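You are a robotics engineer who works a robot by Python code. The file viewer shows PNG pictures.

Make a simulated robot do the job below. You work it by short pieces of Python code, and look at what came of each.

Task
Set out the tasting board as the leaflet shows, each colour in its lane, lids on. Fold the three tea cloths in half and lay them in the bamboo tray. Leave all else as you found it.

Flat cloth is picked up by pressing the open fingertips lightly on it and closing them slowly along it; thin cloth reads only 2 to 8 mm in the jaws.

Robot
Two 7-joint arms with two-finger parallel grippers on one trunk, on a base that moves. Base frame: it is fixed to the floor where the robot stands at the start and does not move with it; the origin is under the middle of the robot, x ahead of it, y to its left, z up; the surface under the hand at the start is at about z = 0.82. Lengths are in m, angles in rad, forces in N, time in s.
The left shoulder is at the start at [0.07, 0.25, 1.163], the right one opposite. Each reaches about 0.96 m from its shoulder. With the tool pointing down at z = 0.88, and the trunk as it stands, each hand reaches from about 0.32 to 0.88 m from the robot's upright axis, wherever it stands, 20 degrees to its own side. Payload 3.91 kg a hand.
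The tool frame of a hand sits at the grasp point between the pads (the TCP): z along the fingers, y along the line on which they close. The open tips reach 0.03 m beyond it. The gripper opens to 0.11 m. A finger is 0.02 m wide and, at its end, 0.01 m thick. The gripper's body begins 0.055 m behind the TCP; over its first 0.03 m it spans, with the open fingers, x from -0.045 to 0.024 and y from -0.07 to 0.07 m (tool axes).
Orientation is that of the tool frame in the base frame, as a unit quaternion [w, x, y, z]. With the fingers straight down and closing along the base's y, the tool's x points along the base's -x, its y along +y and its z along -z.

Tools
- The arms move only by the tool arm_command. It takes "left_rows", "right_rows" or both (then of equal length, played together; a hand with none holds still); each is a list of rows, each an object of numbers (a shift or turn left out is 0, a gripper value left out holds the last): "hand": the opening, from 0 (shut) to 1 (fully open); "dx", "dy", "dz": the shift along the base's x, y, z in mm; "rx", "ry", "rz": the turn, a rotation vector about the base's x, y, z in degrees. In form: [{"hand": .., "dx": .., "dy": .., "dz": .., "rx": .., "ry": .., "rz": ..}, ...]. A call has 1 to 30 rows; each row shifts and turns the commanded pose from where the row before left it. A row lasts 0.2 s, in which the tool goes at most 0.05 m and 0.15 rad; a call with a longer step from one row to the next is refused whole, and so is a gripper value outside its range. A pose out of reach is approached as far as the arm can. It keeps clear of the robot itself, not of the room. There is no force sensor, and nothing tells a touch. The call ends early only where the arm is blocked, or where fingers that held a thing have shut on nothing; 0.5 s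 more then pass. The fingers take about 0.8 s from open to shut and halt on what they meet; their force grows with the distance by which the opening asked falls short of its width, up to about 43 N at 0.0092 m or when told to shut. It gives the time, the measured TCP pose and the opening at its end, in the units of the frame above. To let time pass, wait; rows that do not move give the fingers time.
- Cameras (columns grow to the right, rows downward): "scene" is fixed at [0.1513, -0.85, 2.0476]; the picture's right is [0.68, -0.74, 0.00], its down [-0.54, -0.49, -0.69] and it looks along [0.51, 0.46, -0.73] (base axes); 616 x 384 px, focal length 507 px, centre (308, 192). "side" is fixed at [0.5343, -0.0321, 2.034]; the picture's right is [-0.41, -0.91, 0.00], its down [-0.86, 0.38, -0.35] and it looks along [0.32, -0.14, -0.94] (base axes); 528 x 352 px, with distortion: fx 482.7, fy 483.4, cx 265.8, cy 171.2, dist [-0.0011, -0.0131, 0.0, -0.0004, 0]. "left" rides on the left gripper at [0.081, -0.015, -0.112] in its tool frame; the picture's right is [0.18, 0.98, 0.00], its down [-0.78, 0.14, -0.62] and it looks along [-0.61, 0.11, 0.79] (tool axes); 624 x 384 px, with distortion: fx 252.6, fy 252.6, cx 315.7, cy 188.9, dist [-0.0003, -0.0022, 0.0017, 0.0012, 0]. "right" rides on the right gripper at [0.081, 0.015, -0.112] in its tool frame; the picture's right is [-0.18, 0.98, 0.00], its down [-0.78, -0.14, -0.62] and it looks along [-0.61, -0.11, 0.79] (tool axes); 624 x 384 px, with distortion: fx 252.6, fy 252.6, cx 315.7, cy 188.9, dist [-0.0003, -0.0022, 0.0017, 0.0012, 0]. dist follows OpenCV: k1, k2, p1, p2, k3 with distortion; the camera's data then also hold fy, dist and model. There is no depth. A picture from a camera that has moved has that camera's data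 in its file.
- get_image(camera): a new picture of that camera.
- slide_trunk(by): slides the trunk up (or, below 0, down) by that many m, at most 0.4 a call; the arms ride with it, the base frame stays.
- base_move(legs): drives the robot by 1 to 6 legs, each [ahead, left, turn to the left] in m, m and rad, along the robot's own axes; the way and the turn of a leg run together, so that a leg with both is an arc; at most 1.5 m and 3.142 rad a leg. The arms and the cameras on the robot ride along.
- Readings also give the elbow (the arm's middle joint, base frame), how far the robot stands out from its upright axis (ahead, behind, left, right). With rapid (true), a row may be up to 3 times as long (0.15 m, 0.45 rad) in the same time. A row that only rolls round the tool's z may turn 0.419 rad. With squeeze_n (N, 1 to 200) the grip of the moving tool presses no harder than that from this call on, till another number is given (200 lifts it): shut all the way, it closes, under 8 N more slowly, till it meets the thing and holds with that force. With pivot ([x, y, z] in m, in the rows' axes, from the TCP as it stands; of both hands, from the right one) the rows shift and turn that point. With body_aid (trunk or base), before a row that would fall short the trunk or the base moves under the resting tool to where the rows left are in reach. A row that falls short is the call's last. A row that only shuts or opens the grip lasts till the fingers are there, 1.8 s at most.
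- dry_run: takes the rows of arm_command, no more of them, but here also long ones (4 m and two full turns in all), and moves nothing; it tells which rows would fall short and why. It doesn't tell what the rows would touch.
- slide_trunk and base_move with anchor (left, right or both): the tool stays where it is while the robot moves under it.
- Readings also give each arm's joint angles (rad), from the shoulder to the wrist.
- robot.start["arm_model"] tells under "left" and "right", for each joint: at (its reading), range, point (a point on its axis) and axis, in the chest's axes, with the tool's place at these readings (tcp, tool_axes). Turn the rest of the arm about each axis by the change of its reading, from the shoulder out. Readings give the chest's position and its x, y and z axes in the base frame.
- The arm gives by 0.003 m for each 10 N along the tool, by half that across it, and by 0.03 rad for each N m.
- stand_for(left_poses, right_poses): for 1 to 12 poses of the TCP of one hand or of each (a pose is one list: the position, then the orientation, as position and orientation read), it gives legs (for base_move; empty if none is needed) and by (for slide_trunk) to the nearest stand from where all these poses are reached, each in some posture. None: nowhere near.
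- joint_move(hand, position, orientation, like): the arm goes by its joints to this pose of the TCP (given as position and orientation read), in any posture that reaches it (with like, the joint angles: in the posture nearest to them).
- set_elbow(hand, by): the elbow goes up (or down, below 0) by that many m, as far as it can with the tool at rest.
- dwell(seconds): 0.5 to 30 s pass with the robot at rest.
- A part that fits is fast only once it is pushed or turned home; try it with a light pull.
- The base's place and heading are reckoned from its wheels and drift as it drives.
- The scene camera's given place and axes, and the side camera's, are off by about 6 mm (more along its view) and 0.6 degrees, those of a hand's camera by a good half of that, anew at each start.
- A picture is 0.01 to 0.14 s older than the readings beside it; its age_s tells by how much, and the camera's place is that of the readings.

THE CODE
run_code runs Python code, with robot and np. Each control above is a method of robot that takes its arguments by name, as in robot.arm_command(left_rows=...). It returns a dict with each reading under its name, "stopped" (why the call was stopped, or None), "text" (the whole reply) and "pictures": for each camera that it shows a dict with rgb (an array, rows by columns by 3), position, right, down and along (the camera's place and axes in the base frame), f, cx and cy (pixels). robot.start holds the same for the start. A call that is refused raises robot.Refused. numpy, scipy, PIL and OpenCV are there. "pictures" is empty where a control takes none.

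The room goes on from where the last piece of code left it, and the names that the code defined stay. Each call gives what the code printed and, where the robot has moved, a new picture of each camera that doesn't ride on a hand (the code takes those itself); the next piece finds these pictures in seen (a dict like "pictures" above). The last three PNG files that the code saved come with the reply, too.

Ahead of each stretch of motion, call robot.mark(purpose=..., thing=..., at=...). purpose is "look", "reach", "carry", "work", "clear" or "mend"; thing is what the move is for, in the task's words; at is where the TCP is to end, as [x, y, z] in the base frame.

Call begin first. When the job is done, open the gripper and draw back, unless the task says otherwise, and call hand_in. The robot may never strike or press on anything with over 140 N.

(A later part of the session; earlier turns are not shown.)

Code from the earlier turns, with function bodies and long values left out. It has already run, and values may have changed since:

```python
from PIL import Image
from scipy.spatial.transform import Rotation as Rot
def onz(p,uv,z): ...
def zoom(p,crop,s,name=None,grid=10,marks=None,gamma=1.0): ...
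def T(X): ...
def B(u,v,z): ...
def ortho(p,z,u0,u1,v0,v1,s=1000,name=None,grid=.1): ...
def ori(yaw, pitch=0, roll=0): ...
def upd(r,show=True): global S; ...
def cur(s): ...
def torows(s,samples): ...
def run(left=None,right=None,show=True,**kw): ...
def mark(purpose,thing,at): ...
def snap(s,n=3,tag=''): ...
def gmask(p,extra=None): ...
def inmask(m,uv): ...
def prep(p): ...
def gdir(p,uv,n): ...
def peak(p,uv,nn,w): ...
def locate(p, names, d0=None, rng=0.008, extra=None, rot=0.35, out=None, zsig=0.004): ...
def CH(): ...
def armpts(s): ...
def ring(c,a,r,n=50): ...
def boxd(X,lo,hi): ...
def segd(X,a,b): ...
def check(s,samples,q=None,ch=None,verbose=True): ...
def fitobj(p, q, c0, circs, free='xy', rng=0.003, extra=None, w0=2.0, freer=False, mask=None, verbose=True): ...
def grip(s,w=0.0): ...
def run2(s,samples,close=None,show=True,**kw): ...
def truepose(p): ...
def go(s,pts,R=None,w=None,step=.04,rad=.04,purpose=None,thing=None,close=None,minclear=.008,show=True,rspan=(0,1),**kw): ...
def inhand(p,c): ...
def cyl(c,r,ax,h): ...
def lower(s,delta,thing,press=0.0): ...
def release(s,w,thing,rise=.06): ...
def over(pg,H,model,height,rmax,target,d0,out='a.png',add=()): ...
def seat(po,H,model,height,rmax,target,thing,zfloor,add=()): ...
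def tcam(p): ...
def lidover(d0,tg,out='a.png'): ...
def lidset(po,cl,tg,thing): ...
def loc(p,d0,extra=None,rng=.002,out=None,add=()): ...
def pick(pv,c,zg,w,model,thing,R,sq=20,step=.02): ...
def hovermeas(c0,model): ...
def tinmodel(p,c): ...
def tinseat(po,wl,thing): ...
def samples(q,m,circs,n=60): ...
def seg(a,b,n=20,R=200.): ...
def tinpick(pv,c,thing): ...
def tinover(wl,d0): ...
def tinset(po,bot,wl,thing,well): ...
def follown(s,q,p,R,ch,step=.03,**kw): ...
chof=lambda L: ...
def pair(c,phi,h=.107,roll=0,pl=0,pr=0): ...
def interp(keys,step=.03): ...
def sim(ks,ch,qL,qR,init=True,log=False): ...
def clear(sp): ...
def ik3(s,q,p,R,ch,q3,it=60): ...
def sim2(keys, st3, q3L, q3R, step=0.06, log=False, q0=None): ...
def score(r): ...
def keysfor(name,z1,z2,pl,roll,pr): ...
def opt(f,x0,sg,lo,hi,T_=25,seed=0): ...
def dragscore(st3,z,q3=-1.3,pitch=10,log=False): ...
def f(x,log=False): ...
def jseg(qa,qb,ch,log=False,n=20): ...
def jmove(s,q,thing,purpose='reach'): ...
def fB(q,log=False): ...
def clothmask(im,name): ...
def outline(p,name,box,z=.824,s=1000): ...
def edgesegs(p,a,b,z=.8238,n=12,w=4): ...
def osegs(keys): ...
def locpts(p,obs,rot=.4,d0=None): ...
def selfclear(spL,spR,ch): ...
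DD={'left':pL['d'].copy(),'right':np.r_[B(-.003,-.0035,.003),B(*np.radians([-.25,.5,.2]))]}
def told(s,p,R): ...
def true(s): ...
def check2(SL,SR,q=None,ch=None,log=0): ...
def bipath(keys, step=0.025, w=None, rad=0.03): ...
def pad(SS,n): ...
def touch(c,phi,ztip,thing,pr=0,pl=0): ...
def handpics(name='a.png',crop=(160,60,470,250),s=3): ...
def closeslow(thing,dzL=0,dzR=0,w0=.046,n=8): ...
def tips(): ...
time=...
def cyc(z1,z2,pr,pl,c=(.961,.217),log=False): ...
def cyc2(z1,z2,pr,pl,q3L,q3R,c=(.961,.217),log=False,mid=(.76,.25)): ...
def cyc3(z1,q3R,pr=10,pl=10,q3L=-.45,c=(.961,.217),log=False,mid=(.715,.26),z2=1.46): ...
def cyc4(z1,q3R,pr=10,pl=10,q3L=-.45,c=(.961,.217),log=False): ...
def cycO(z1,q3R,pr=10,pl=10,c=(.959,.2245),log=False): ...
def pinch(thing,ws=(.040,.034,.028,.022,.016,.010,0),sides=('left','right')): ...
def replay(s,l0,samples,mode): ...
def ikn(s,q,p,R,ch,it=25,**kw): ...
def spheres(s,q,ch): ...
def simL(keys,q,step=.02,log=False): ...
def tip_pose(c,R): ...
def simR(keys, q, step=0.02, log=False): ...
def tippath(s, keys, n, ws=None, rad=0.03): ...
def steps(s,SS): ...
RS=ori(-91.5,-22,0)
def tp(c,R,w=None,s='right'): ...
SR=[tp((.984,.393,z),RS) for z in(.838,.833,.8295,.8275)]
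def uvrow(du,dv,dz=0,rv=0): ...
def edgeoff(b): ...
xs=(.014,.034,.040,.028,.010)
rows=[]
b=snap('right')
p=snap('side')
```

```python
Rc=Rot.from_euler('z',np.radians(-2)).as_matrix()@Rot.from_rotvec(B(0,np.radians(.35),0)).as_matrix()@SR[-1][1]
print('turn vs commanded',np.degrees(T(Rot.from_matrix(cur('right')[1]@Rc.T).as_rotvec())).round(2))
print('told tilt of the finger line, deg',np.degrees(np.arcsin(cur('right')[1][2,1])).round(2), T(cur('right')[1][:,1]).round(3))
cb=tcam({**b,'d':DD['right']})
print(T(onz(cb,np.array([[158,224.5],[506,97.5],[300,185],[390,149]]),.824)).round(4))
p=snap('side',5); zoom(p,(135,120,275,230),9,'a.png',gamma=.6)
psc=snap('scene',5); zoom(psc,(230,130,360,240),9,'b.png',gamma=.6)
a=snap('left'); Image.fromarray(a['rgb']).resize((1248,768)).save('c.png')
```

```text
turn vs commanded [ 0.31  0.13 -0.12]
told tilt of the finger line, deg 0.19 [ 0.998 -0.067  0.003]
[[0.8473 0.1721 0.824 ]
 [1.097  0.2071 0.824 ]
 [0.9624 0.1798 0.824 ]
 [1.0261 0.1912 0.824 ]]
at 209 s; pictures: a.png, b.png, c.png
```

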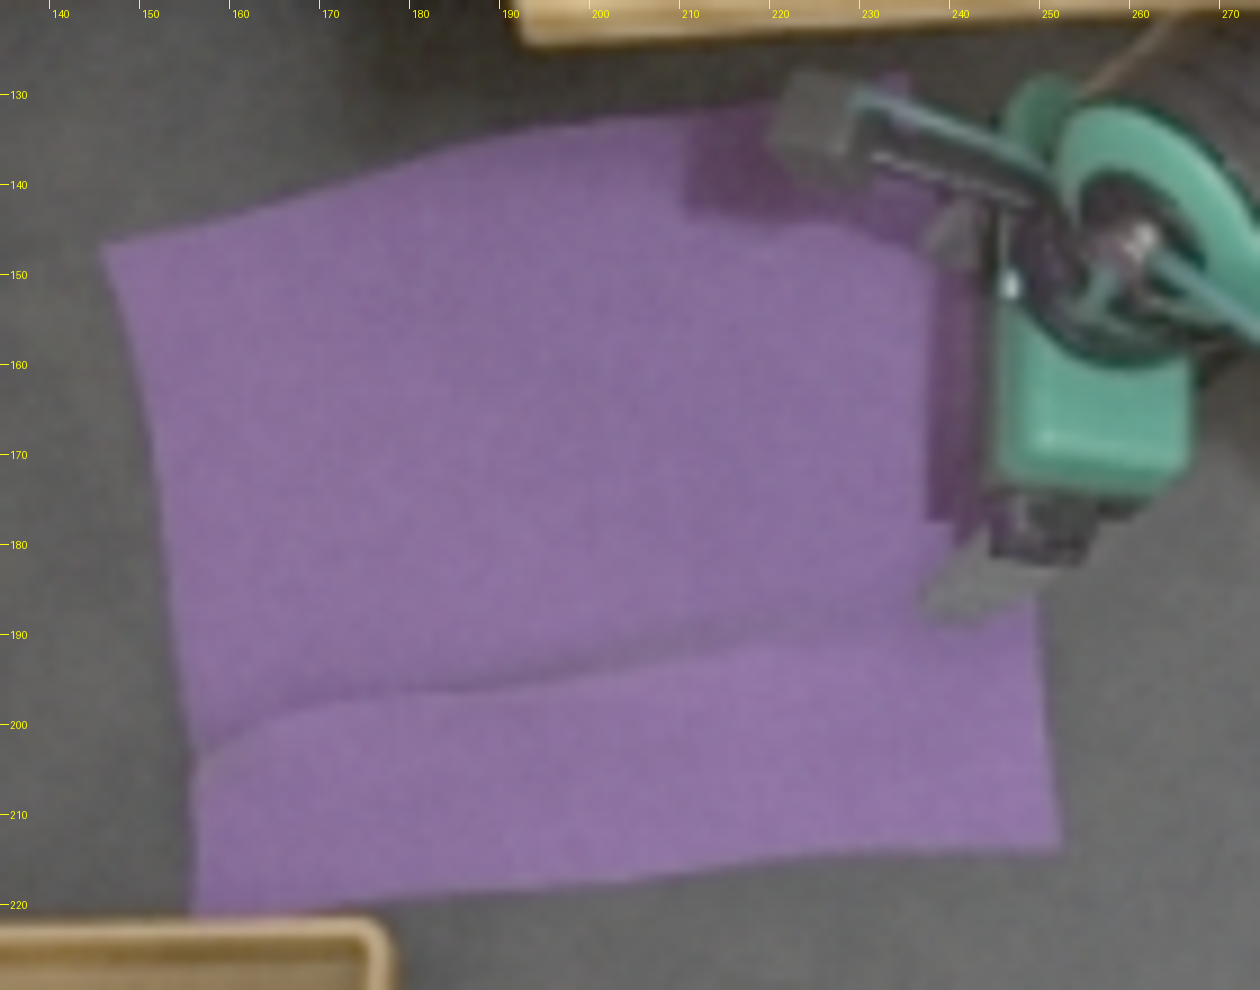

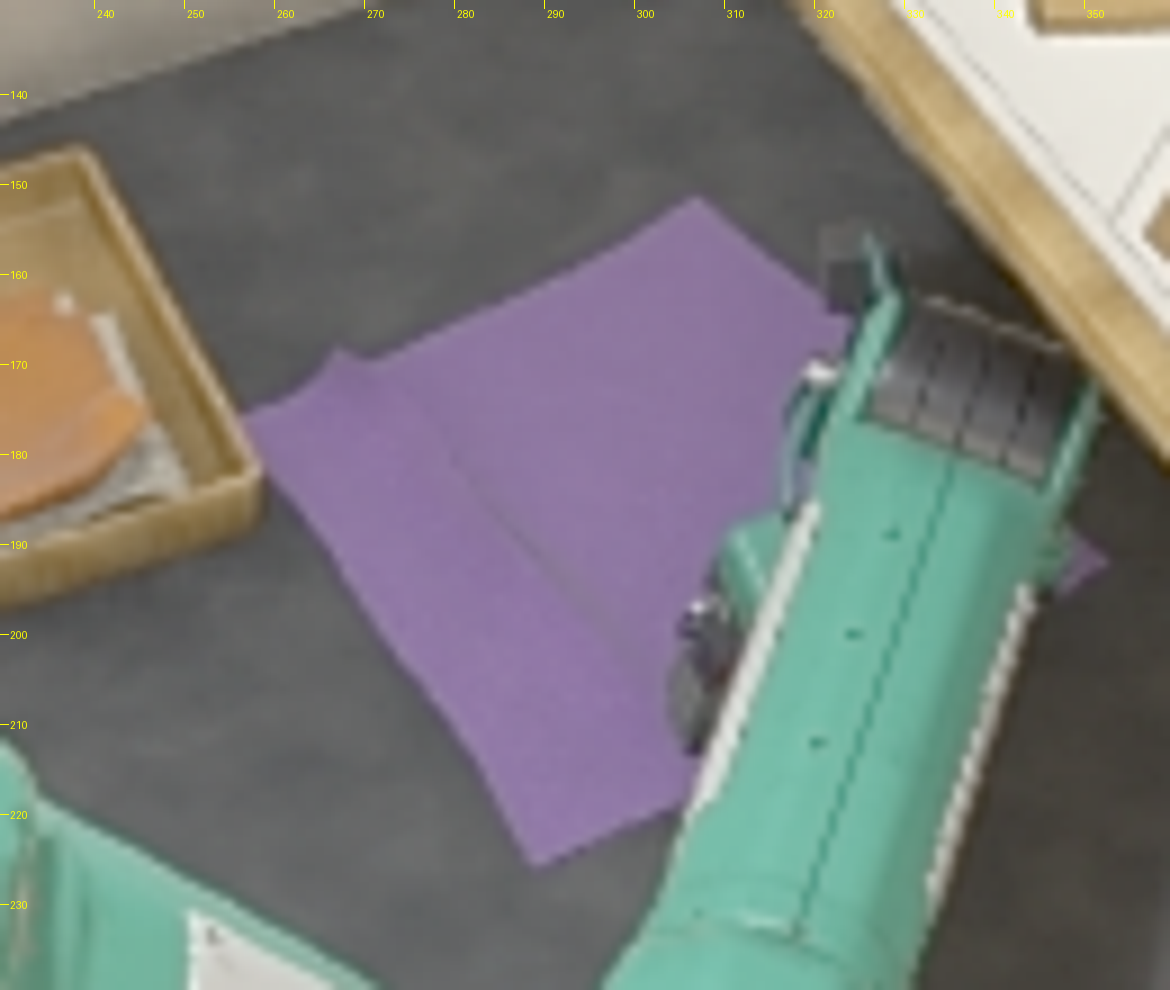

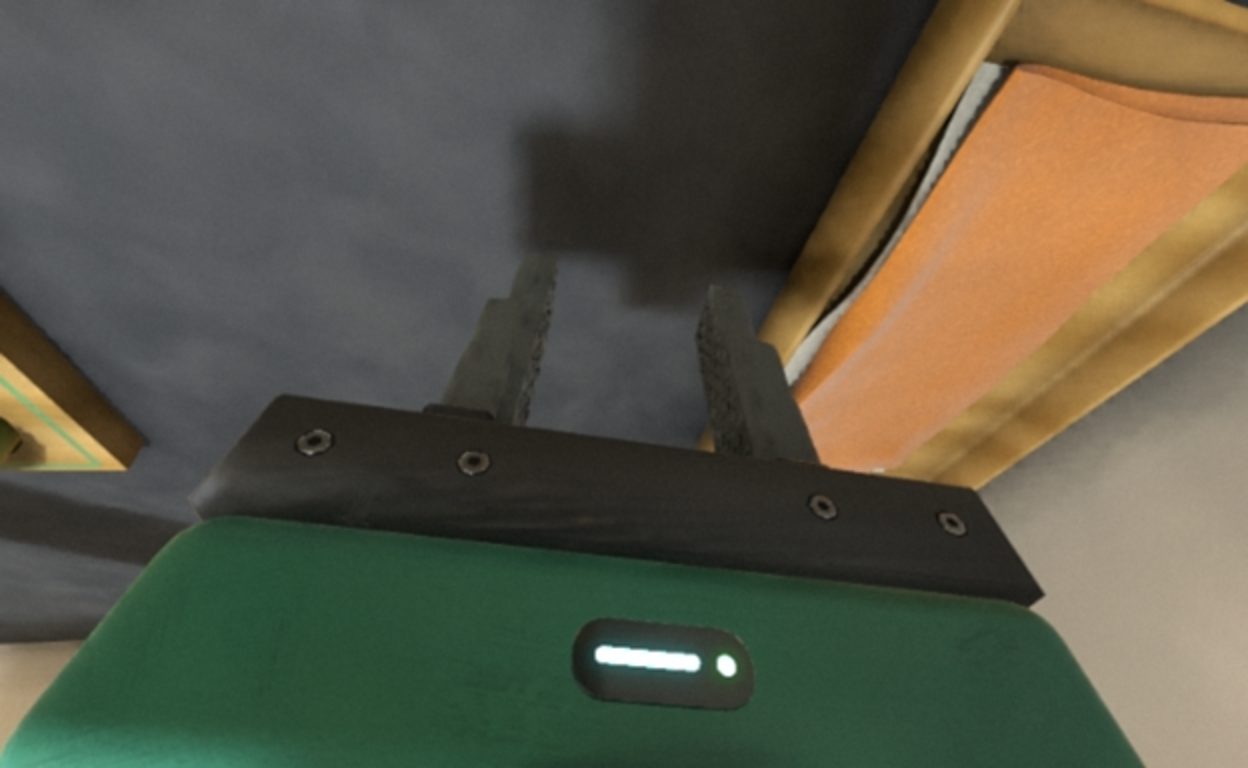

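```python
o=tips()
KR=[(*o[1],-93.5,-22,0),(.98,.2,.85,-92.5,-20,0),(1.007,.243,.852,-82,-3,0),(1.008,.245,.838,-81.5,-2,0)]
SR=tippath('right',KR,6,rad=.012)
RS=Rot.from_rotvec(B(0,np.radians(.4),0)).as_matrix()@ori(-81.5,-2,0)
# the rows start from the commanded pose, which is 2.4 mm under the measured one
SR+=[tp((1.008,.245,z),RS) for z in(.831,.827,.8235)]
print(steps('right',SR)); q,c,e=check2([],SR)
rows=torows('right',SR); rows[0]['dz']+=2.4
dR=np.degrees(Rot.from_matrix(cur('right')[1]@Rc.T).as_rotvec())
for k_,v_ in zip(('rx','ry','rz'),dR): rows[0][k_]+=float(v_)
if c>.025:
    mark('mend','purple tea cloth (set the fingertips farther in)',SR[-1][0]); upd(robot.arm_command(right_rows=rows)); tips()
    print('short of aim mm',(T(cur('right')[0]-SR[-1][0])*1000).round(1),'turn',np.degrees(T(Rot.from_matrix(cur('right')[1]@SR[-1][1].T).as_rotvec())).round(2))
    b=snap('right'); zoom(b,(60,0,580,260),3,'a.png',gamma=.7)
```

```text
tips [[0.6301, 0.2892, 0.8771], [0.979, 0.1979, 0.8306]] mid [0.8045 0.2435 0.8539] phi -14.67 half 0.1803
(np.float64(17.0), np.float64(5.7))
check2 n 9 err 0.0 jlim 0.25 {'body': 0.0} elbows [0.22 0.24 1.02] [ 0.77 -0.03  1.13]
left T [0.6235 0.2884 0.8986] w 0.0459 q [-0.4  -0.15 -0.38  2.13 -0.39 -1.61 -0.12] elb [0.224 0.243 1.022]
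right T [1.0102 0.2467 0.8551] w 0.102 q [ 0.82  0.03 -0.9   0.79 -2.48  1.36 -0.84] elb [ 0.771 -0.034  1.127]
t 211.0 base [0.3523, -0.0377, -0.052] chest z 1.3925
tips [[0.6294, 0.2893, 0.8773], [1.0074, 0.2433, 0.8268]] mid [0.8184 0.2663 0.8521] phi -6.93 half 0.1904
short of aim mm [-0.5 -1.7  3.3] turn [-0.01  0.1   0.14]
at 211 s; pictures: scene, side, a.png
```

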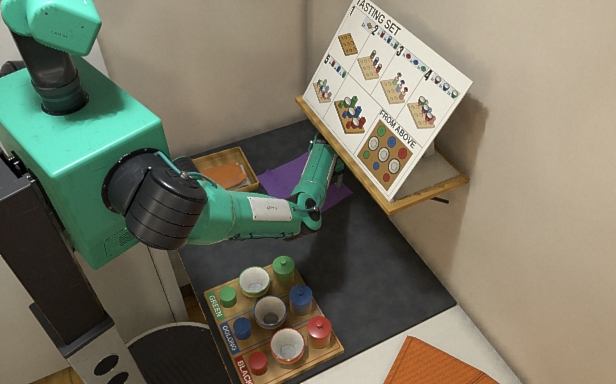

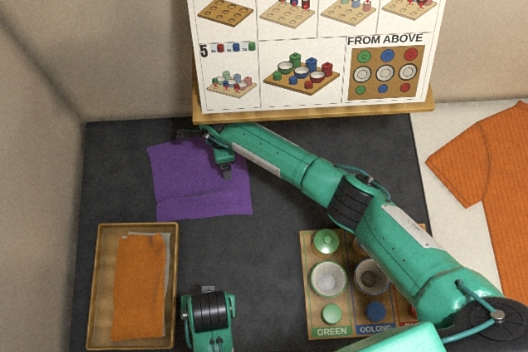

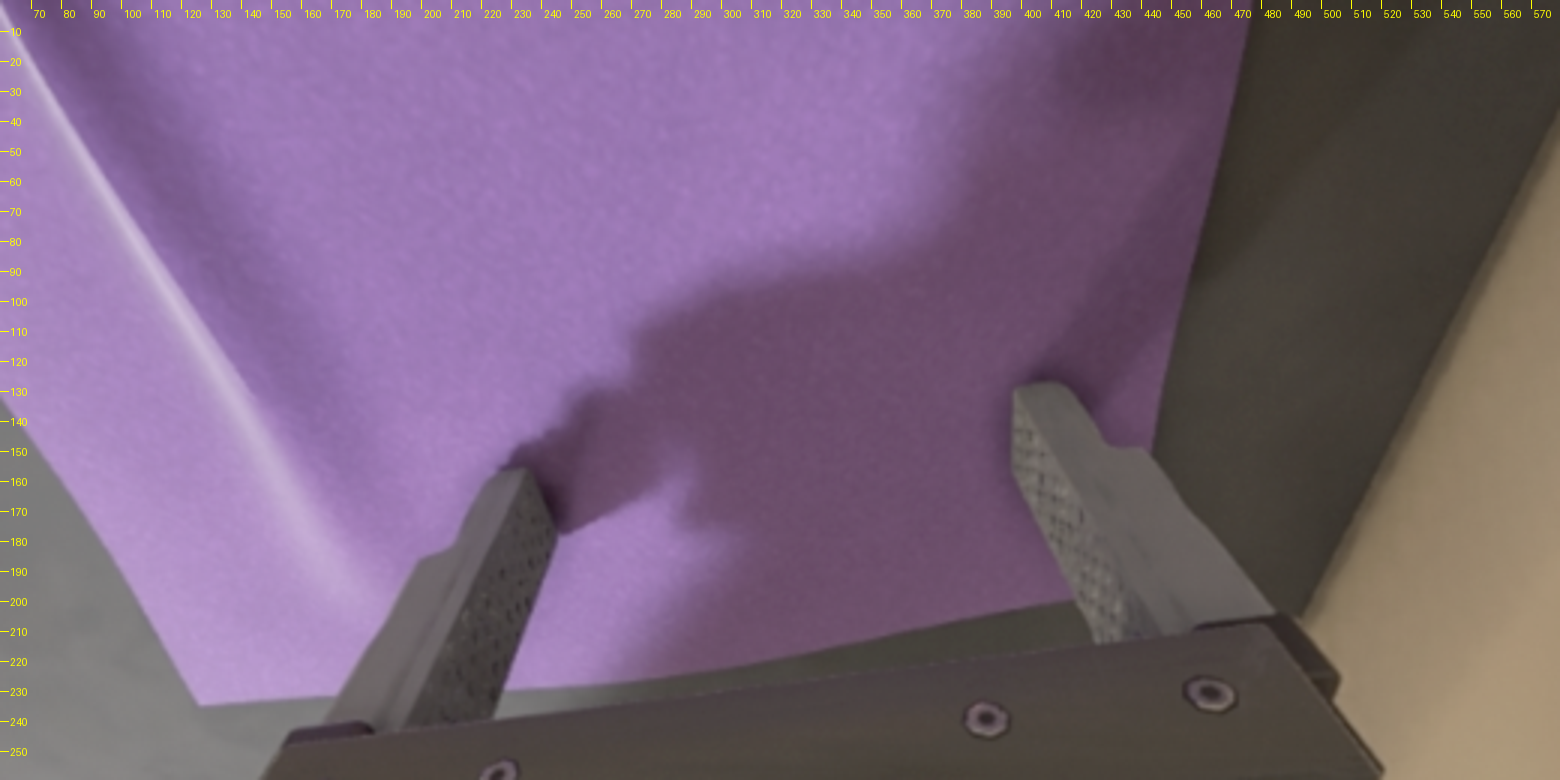

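```python
def slide_rows(h0,P,ang,t,n,aspan=.75):
    rows=[]; prev=np.array(h0,float); pa=0
    x=np.linspace(0,1,n+1)[1:]; f=x-.6*np.sin(2*np.pi*x)/(2*np.pi)
    for s_ in f:
        a_=ang*min(1,s_/aspan); c_,s2=np.cos(np.radians(a_)),np.sin(np.radians(a_)); d=np.array(h0)-P
        h=np.array(P)+np.array([c_*d[0]-s2*d[1],s2*d[0]+c_*d[1]])+s_*np.array(t)
        r_=uvrow(*(h-prev)); r_['rz']=float(a_-pa); rows.append(r_); prev=h; pa=a_
    return rows,prev
rows,h1=slide_rows((1.0074,.2433),np.array([.925,.19]),-11,(0,-.08),8); rows[0]['dz']=-.5; print(h1)
mark('work','purple tea cloth (slide out of the corner)',B(*h1,.855))
upd(robot.arm_command(right_rows=rows)); tips()
b=snap('right'); zoom(b,(60,0,580,260),3,'a.png',gamma=.7)
p=snap('side'); ortho(p,.824,.78,1.16,.04,.46,s=2000,grid=.02,name='b.png')
psc=snap('scene',5); zoom(psc,(240,140,380,260),8,'c.png',gamma=.6)
```

```text
[1.0161 0.1466]
left T [0.6238 0.2888 0.8979] w 0.0459 q [-0.4  -0.15 -0.38  2.13 -0.39 -1.61 -0.12] elb [0.224 0.244 1.023]
right T [1.0189 0.154  0.8553] w 0.102 q [ 0.7   0.23 -0.83  1.04 -2.47  1.42 -0.68] elb [ 0.762 -0.12   1.103]
t 213.0 base [0.3523, -0.0377, -0.052] chest z 1.3933
tips [[0.6297, 0.2896, 0.8766], [1.0163, 0.1509, 0.827]] mid [0.823  0.2202 0.8518] phi -19.74 half 0.2054
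at 213 s; pictures: scene, side, a.png, b.png, c.png
```

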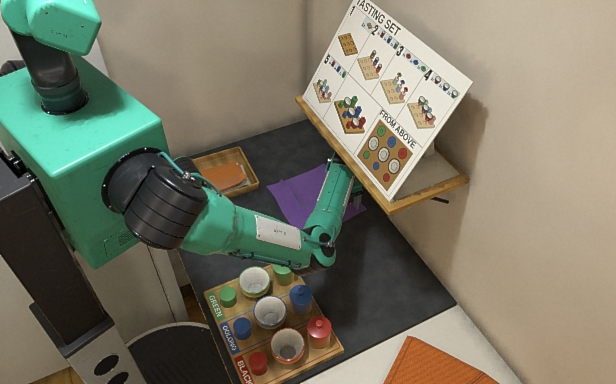

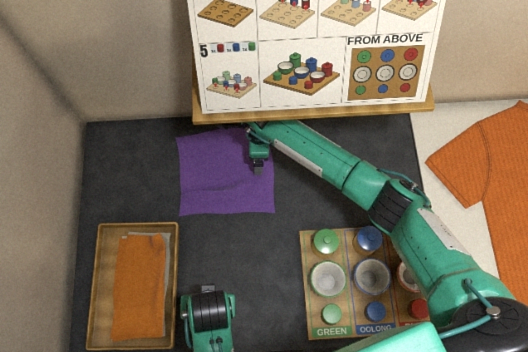

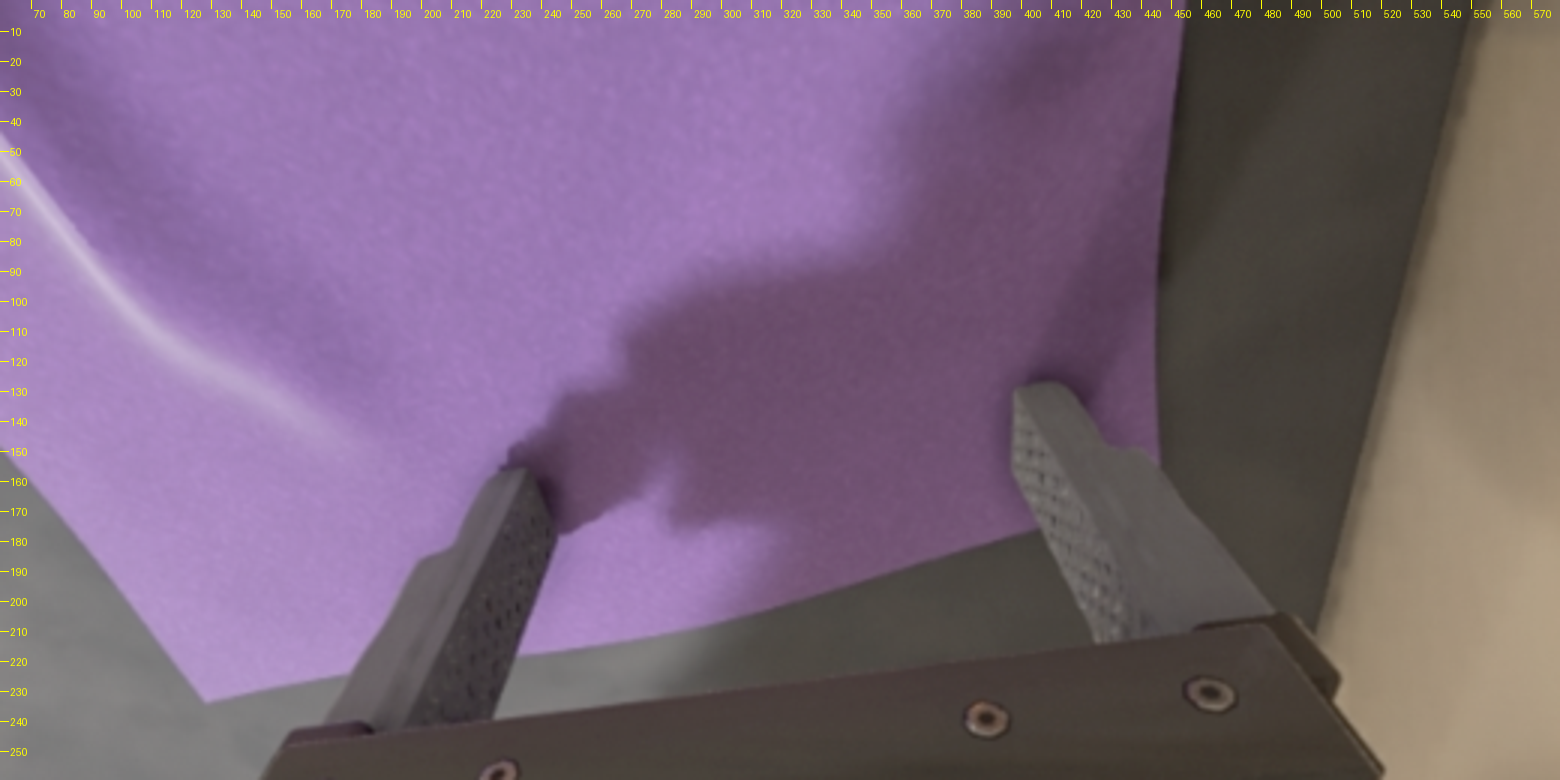

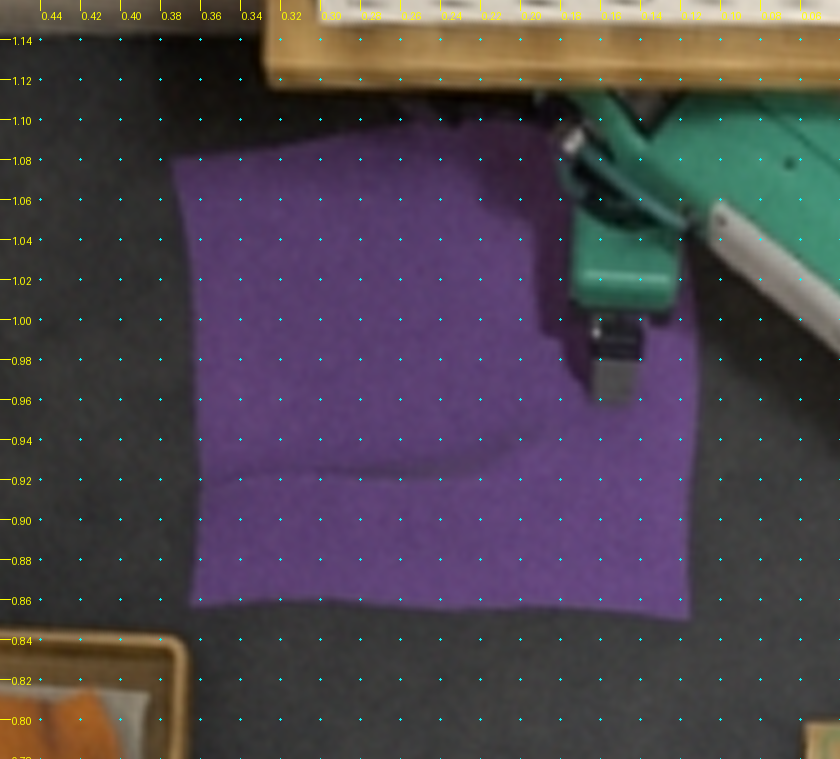

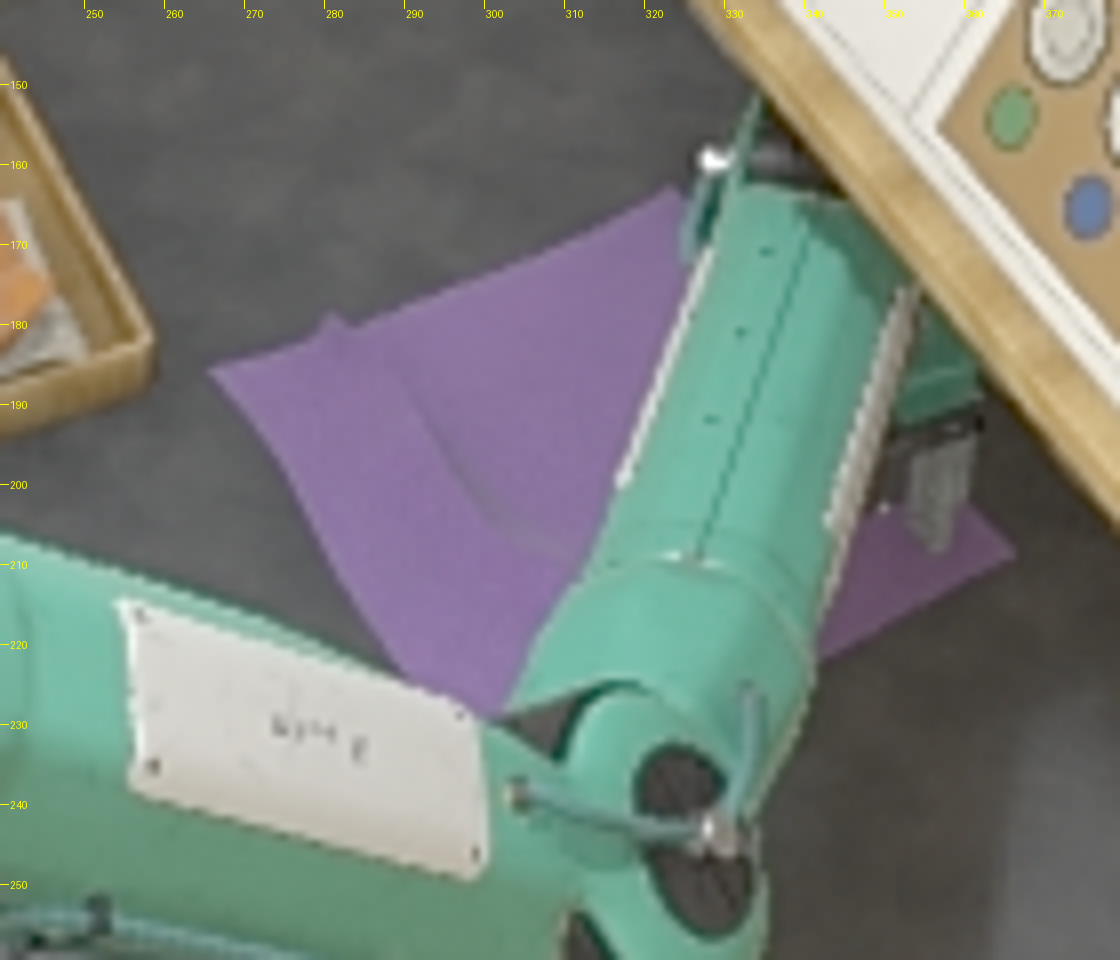

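```python
o=tips(); n=10
SL=tippath('left',[(*o[0],-2.4,10,8),(.76,.24,.875,-2,10,2),(.865,.217,.86,-1,10,0),(.882,.215,.847,-1,10,0)],n,[.046]*n)
rr,h1=slide_rows(o[1][:2],np.array([.96,.15]),-3,(-.003,-.034),5); rr+=[{'dx':0}]*(n-len(rr))
q,c,e=check2(SL,[tp((*h1,.827),ori(-95.5,-2,0))],log=3); print(steps('left',SL))
if c>.025:
    mark('work','purple tea cloth (slide out of the corner)',B(*h1,.855))
    upd(robot.arm_command(left_rows=torows('left',SL),right_rows=rr)); tips()
    time.sleep(.3)
    a=snap('left'); b=snap('right')
    i1=ortho(tcam({**a,'d':DD['left']}),.824,.80,1.12,.06,.40,s=2500,grid=.02); i2=ortho(tcam({**b,'d':DD['right']}),.824,.80,1.12,.06,.40,s=2500,grid=.02)
    Image.fromarray(np.hstack([np.array(i1),np.array(i2)])).save('b.png')
    p=snap('side'); ortho(p,.824,.78,1.16,.04,.46,s=2000,grid=.02,name='a.png')
```

```text
tips [[0.6297, 0.2896, 0.8766], [1.0163, 0.1509, 0.827]] mid [0.823  0.2202 0.8518] phi -19.74 half 0.2054
0 L [-0.3 -0.1 -0.4  2.1 -0.4 -1.6 -0.1] [0.24 0.25 1.01] R [ 0.7  0.3 -0.8  1.1 -2.5  1.4 -0.6] [ 0.75 -0.15  1.1 ] {'body': 0.006}
3 L [-0.1 -0.1 -0.5  1.9 -0.3 -1.7  0. ] [0.32 0.28 1.  ] R [ 0.7  0.3 -0.8  1.1 -2.5  1.4 -0.6] [ 0.75 -0.15  1.1 ] {'body': 0.015}
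6 L [ 0.1 -0.1 -0.5  1.6 -0.1 -1.7  0.2] [0.42 0.31 1.01] R [ 0.7  0.3 -0.8  1.1 -2.5  1.4 -0.6] [ 0.75 -0.15  1.1 ] {'body': 0.014}
9 L [ 0.3 -0.1 -0.6  1.4  0.  -1.6  0.3] [0.49 0.33 1.03] R [ 0.7  0.3 -0.8  1.1 -2.5  1.4 -0.6] [ 0.75 -0.15  1.1 ] {'body': 0.013}
check2 n 10 err 0.0 jlim 0.26 {'arms': 0.044, 'body': 0.006} elbows [0.49 0.33 1.03] [ 0.75 -0.15  1.1 ]
(np.float64(34.3), np.float64(1.3))
left T [0.8768 0.2194 0.8683] w 0.0459 q [ 0.32 -0.14 -0.59  1.37  0.02 -1.55  0.28] elb [0.489 0.327 1.025]
right T [1.0165 0.1159 0.855 ] w 0.102 q [ 0.66  0.31 -0.8   1.13 -2.46  1.44 -0.64] elb [ 0.754 -0.155  1.097]
t 216.2 base [0.3523, -0.0377, -0.052] chest z 1.3928
tips [[0.8824, 0.2164, 0.8467], [1.0139, 0.1127, 0.8267]] mid [0.9482 0.1645 0.8367] phi -38.25 half 0.0837
at 216 s; pictures: scene, side, b.png, a.png
```

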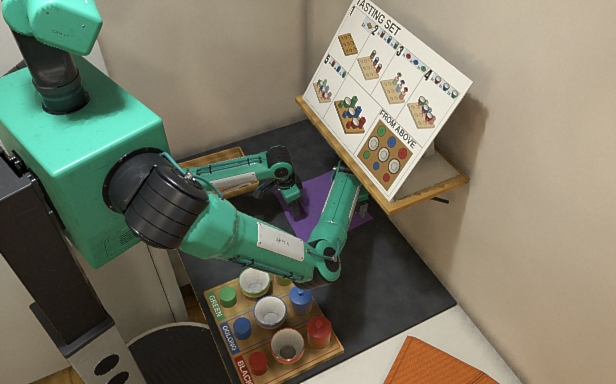

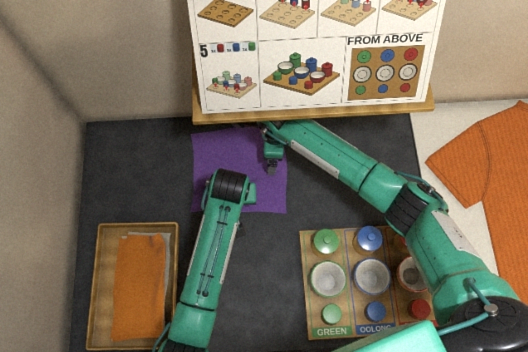

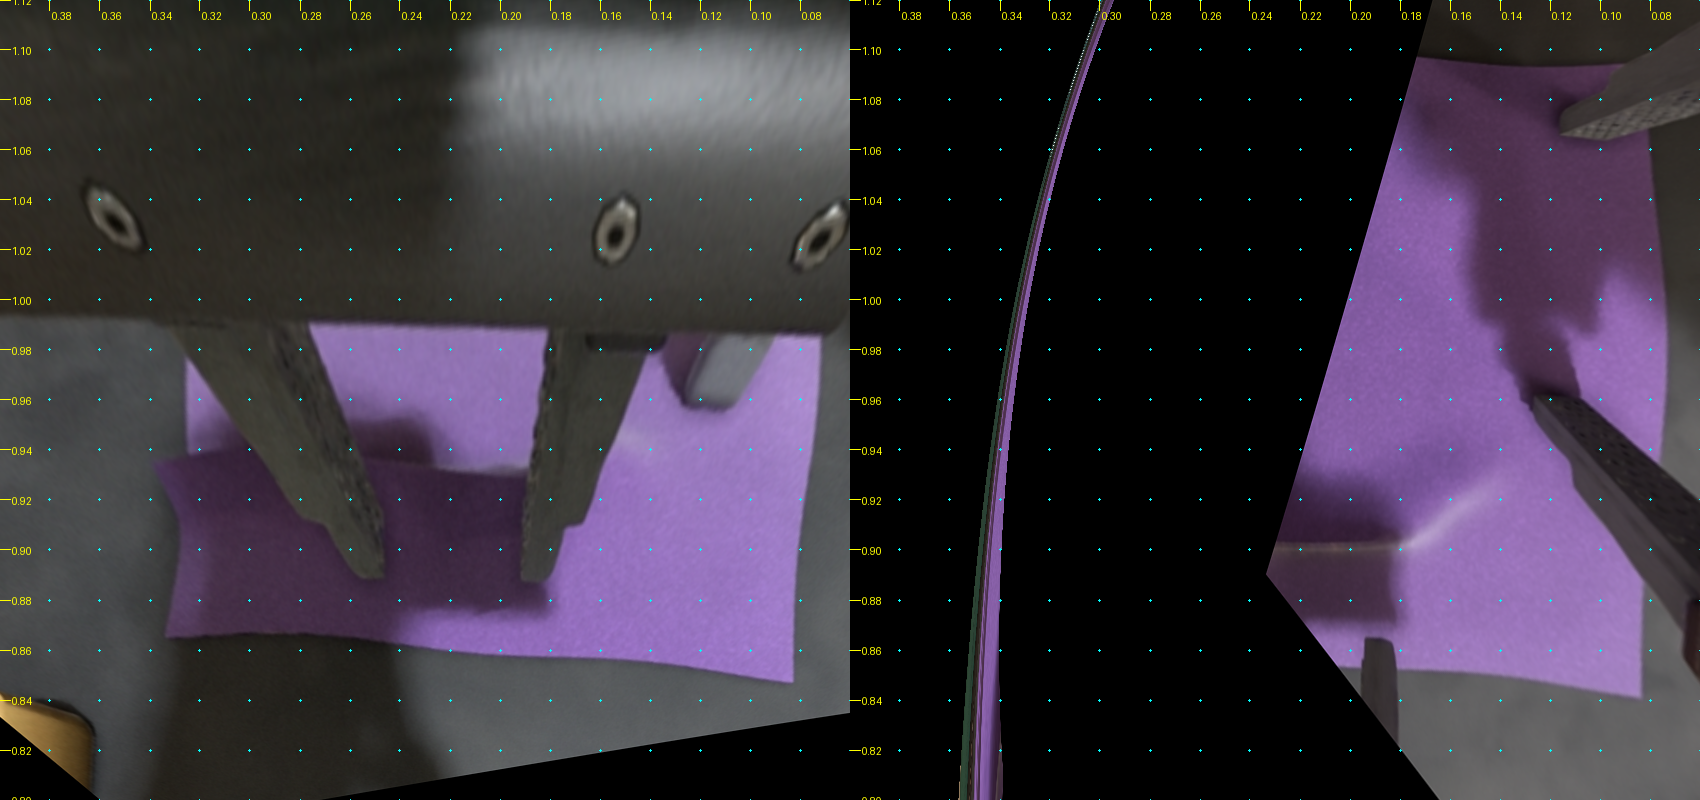

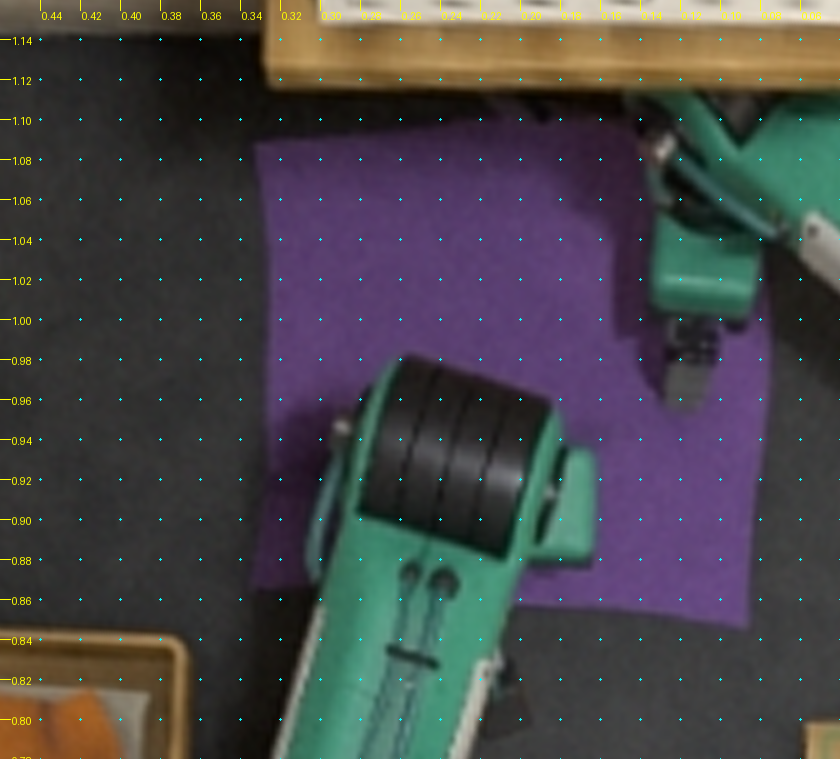

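```python
o=tips()
SL=[tp((.886,.210,z),ori(-2.5,10,0),.046,'left') for z in(.838,.832,.828,.8255)]
x=np.linspace(0,1,9)[1:]; f=x-.6*np.sin(2*np.pi*x)/(2*np.pi)
SL+=[tp((.886-.052*s_,.210,.8255),ori(-2.5+3.5*min(1,s_*2.5),10,0),.046,'left') for s_ in f]
n=16
SR=tippath('right',[(*o[1],-95.5,-2,0),(o[1][0],o[1][1],.853,-93,-2,0),(1.03,.17,.862,-45,0,0),(1.048,.206,.85,1,2,0)],n,np.r_[.102,.102,np.linspace(.098,.046,n-2)],rad=.012)
print(steps('left',SL),steps('right',SR)); q,c,e=check2(SL,SR,log=2); print([T(x[0]).round(3).tolist() for x in SR[:4]])
```

```text
tips [[0.8824, 0.2164, 0.8467], [1.0139, 0.1127, 0.8267]] mid [0.9482 0.1645 0.8367] phi -38.25 half 0.0837
(np.float64(11.2), np.float64(1.4)) (np.float64(13.8), np.float64(8.2))
0 L [ 0.3 -0.1 -0.6  1.3  0.  -1.5  0.3] [0.5  0.33 1.03] R [ 0.7  0.3 -0.8  1.2 -2.5  1.5 -0.7] [ 0.76 -0.16  1.1 ] {'body': 0.013}
2 L [ 0.3 -0.1 -0.6  1.3  0.  -1.5  0.3] [0.49 0.33 1.03] R [ 0.7  0.3 -0.8  1.2 -2.4  1.5 -0.8] [ 0.77 -0.16  1.11] {'body': 0.013}
4 L [ 0.3 -0.1 -0.6  1.3  0.  -1.5  0.3] [0.49 0.33 1.03] R [ 0.7  0.3 -0.9  1.1 -2.4  1.5 -1. ] [ 0.78 -0.14  1.12] {'body': 0.013}
6 L [ 0.3 -0.1 -0.6  1.4  0.  -1.5  0.3] [0.48 0.33 1.02] R [ 0.8  0.3 -0.9  1.1 -2.4  1.5 -1.2] [ 0.79 -0.13  1.13] {'body': 0.014}
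8 L [ 0.3 -0.1 -0.6  1.4  0.  -1.5  0.3] [0.46 0.33 1.01] R [ 0.8  0.2 -1.   1.  -2.3  1.4 -1.5] [ 0.8  -0.11  1.14] {'body': 0.018}
10 L [ 0.2 -0.1 -0.6  1.5 -0.  -1.5  0.3] [0.45 0.33 1.01] R [ 0.9  0.2 -1.1  0.9 -2.3  1.4 -1.7] [ 0.8  -0.09  1.15] {'body': 0.02}
12 L [ 0.2 -0.1 -0.6  1.5 -0.  -1.5  0.3] [0.44 0.33 1.01] R [ 0.9  0.2 -1.1  0.9 -2.3  1.4 -2. ] [ 0.8  -0.08  1.16] {'body': 0.021}
14 L [ 0.2 -0.1 -0.6  1.5 -0.  -1.5  0.3] [0.44 0.33 1.01] R [ 0.9  0.2 -1.1  0.8 -2.3  1.3 -2.1] [ 0.81 -0.07  1.16] {'body': 0.021}
check2 n 16 err 0.0001 jlim 0.26 {'Rshelf': 0.044, 'Rstrut': 0.038, 'Rback': 0.042, 'arms': 0.042, 'body': 0.013} elbows [0.44 0.33 1.01] [ 0.81 -0.07  1.16]
[[1.016, 0.116, 0.869], [1.017, 0.118, 0.881], [1.019, 0.124, 0.883], [1.021, 0.132, 0.884]]
at 216 s; pictures: none, as the robot has not moved
```

```python
rl=torows('left',SL); rl+=[{'dx':0}]*(len(SR)-len(rl)); rr=torows('right',SR); rr[0]['dz']+=3.7
mark('work','purple tea cloth (draw it flat)',SL[-1][0])
upd(robot.arm_command(left_rows=rl,right_rows=rr)); tips()
print('left short of aim',(T(cur('left')[0]-SL[-1][0])*1000).round(1),'right',(T(cur('right')[0]-SR[-1][0])*1000).round(1),np.degrees(T(Rot.from_matrix(cur('right')[1]@SR[-1][1].T).as_rotvec())).round(2))
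time.sleep(.3)
a=snap('left'); b=snap('right')
i1=ortho(tcam({**a,'d':DD['left']}),.824,.78,.94,.05,.37,s=2500,grid=.02); i2=ortho(tcam({**b,'d':DD['right']}),.824,.94,1.10,.05,.37,s=2500,grid=.02)
p=snap('side'); i3=ortho(p,.824,.78,1.10,.05,.37,s=2500,grid=.02)
Image.fromarray(np.hstack([np.vstack([np.array(i2),np.array(i1)])[:798,:799],np.array(i3)[:798,:799]])).save('b.png')
Image.fromarray(np.hstack([a['rgb'],b['rgb']])).save('a.png')
```

```text
left T [0.8308 0.2115 0.8506] w 0.0459 q [ 0.21 -0.11 -0.61  1.48 -0.02 -1.54  0.32] elb [0.443 0.325 1.009]
right T [1.048  0.2085 0.8779] w 0.0459 q [ 0.92  0.16 -1.13  0.85 -2.29  1.32 -2.22] elb [ 0.806 -0.073  1.159]
t 220.4 base [0.3523, -0.0377, -0.052] chest z 1.3929
tips [[0.8367, 0.2085, 0.8291], [1.0468, 0.2043, 0.8496]] mid [0.9417 0.2064 0.8393] phi -1.15 half 0.1051
left short of aim [ 2.5 -1.4  3.5] right [-1.3 -1.9 -0.4] [ 0.28 -0.21  0.36]
at 220 s; pictures: scene, side, b.png, a.png
```

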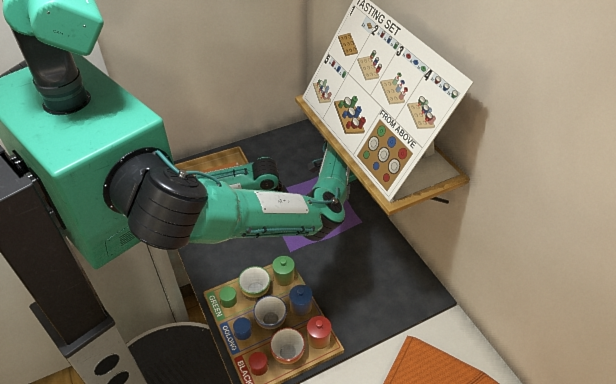

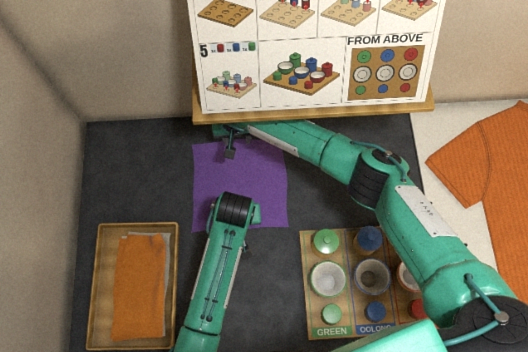

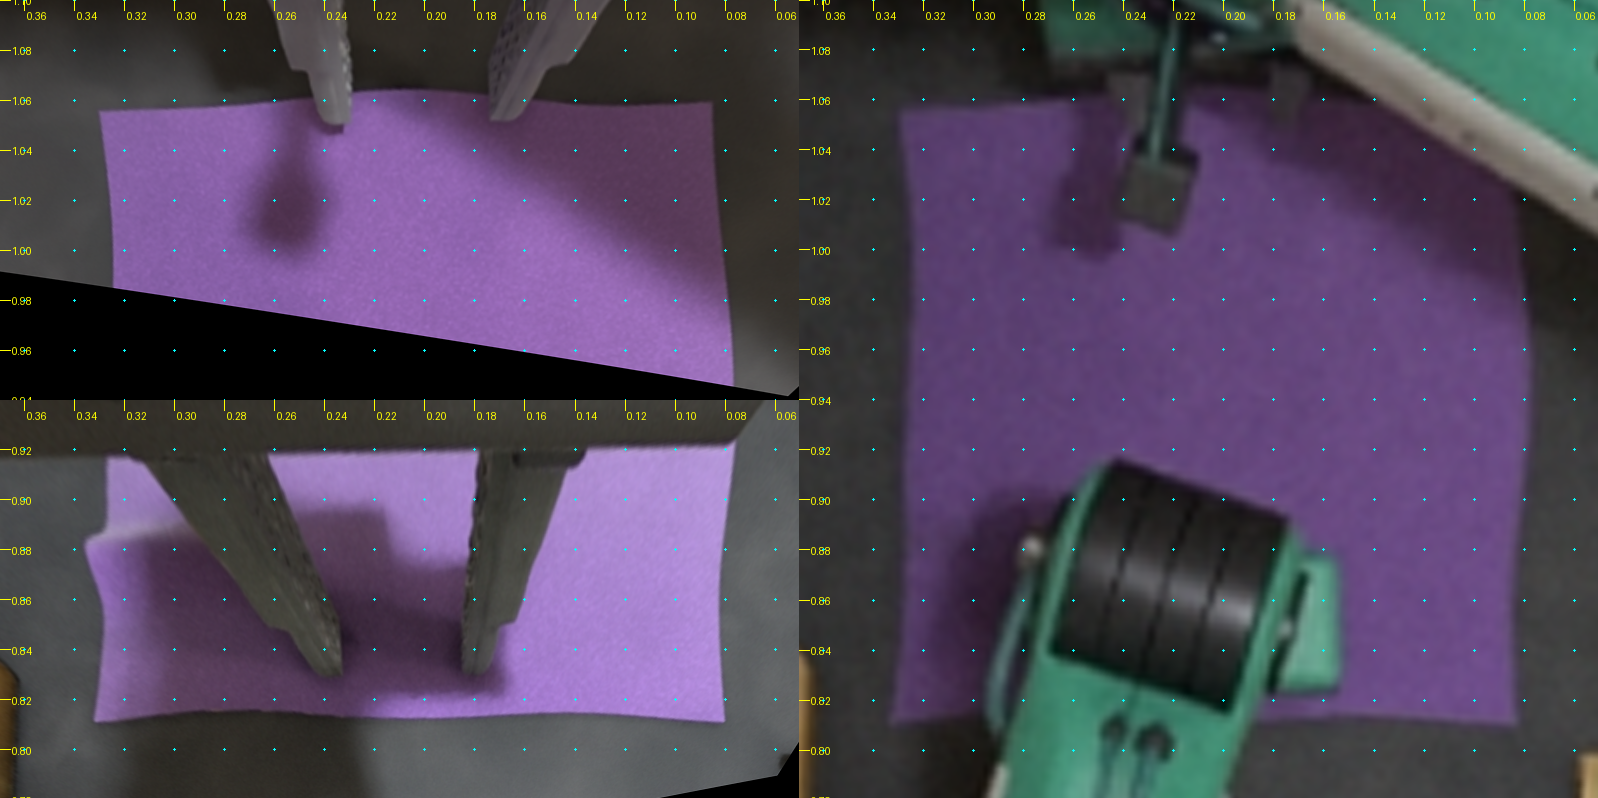

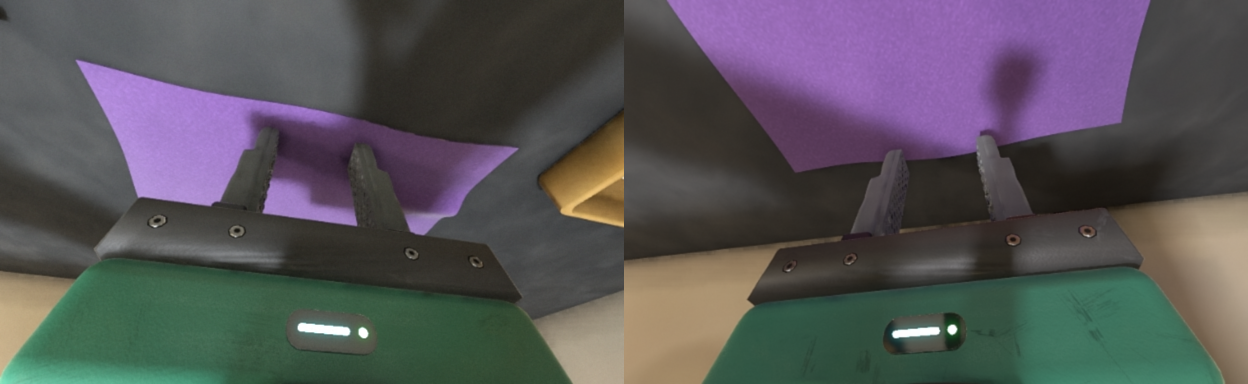

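```python
RP=ori(.8,2,.25)
SR=[tp((1.047,.211,z),RP) for z in(.838,.831,.827,.8245)]
rr=torows('right',SR); rr[0]['dz']+=-.4*0
mark('reach','purple tea cloth',SR[-1][0]); upd(robot.arm_command(right_rows=rr,left_rows=[dict(uvrow(.002,0,.0007))]+[{'dx':0}]*3)); tips()
print('right short of aim',(T(cur('right')[0]-SR[-1][0])*1000).round(1),np.degrees(T(Rot.from_matrix(cur('right')[1]@SR[-1][1].T).as_rotvec())).round(2))
a,b=handpics('a.png')
```

```text
left T [0.831  0.2115 0.8506] w 0.0459 q [ 0.21 -0.11 -0.61  1.47 -0.02 -1.54  0.32] elb [0.445 0.324 1.009]
right T [1.0483 0.2147 0.8556] w 0.0459 q [ 0.92  0.1  -1.14  0.74 -2.29  1.26 -2.25] elb [ 0.801 -0.052  1.157]
t 221.5 base [0.3523, -0.0377, -0.052] chest z 1.3933
tips [[0.8367, 0.2084, 0.829], [1.0471, 0.2105, 0.8273]] mid [0.9419 0.2094 0.8282] phi 0.56 half 0.1052
right short of aim [-0.  -0.5  2.8] [ 0.04 -0.21  0.1 ]
at 221 s; pictures: scene, side, a.png
```

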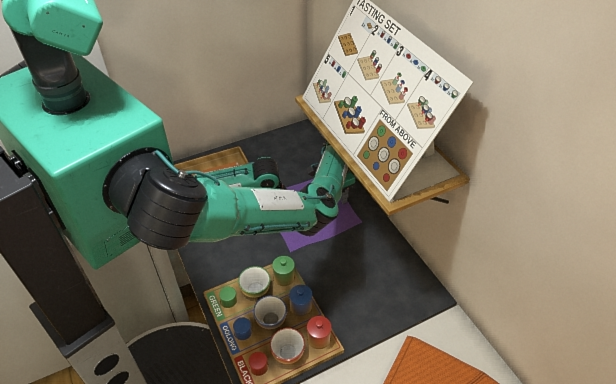

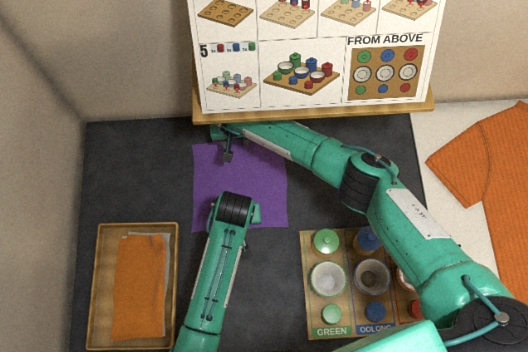

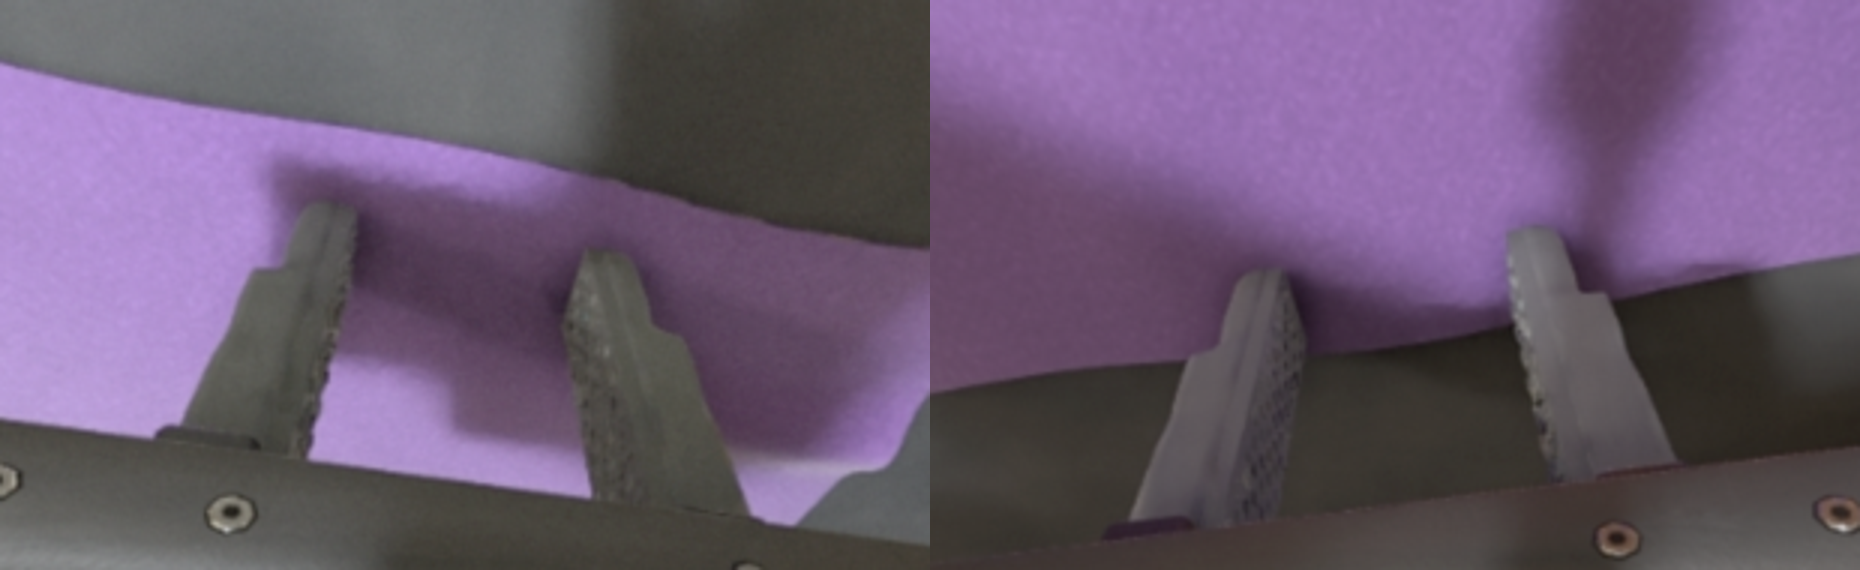

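```python
pinch('purple tea cloth',ws=(.039,.032,.025,.018,.011,0)); tips()
a,b=handpics('a.png')
i1=ortho(tcam({**a,'d':DD['left']}),.824,.78,.94,.05,.37,s=2500,grid=.02); i2=ortho(tcam({**b,'d':DD['right']}),.824,.94,1.10,.05,.37,s=2500,grid=.02)
p=snap('side'); i3=ortho(p,.824,.78,1.10,.05,.37,s=2500,grid=.02)
Image.fromarray(np.hstack([np.vstack([np.array(i2),np.array(i1)])[:798,:799],np.array(i3)[:798,:799]])).save('b.png')
```

```text
left T [0.8306 0.2119 0.8506] w 0.0026 q [ 0.21 -0.11 -0.61  1.47 -0.02 -1.54  0.33] elb [0.444 0.324 1.009]
right T [1.0481 0.2142 0.8555] w 0.003 q [ 0.92  0.1  -1.14  0.73 -2.29  1.26 -2.26] elb [ 0.801 -0.052  1.158]
t 228.0 base [0.3523, -0.0377, -0.052] chest z 1.3932
tips [[0.8364, 0.2089, 0.829], [1.0467, 0.2099, 0.8272]] mid [0.9415 0.2094 0.8281] phi 0.26 half 0.1052
at 228 s; pictures: scene, side, a.png, b.png
```

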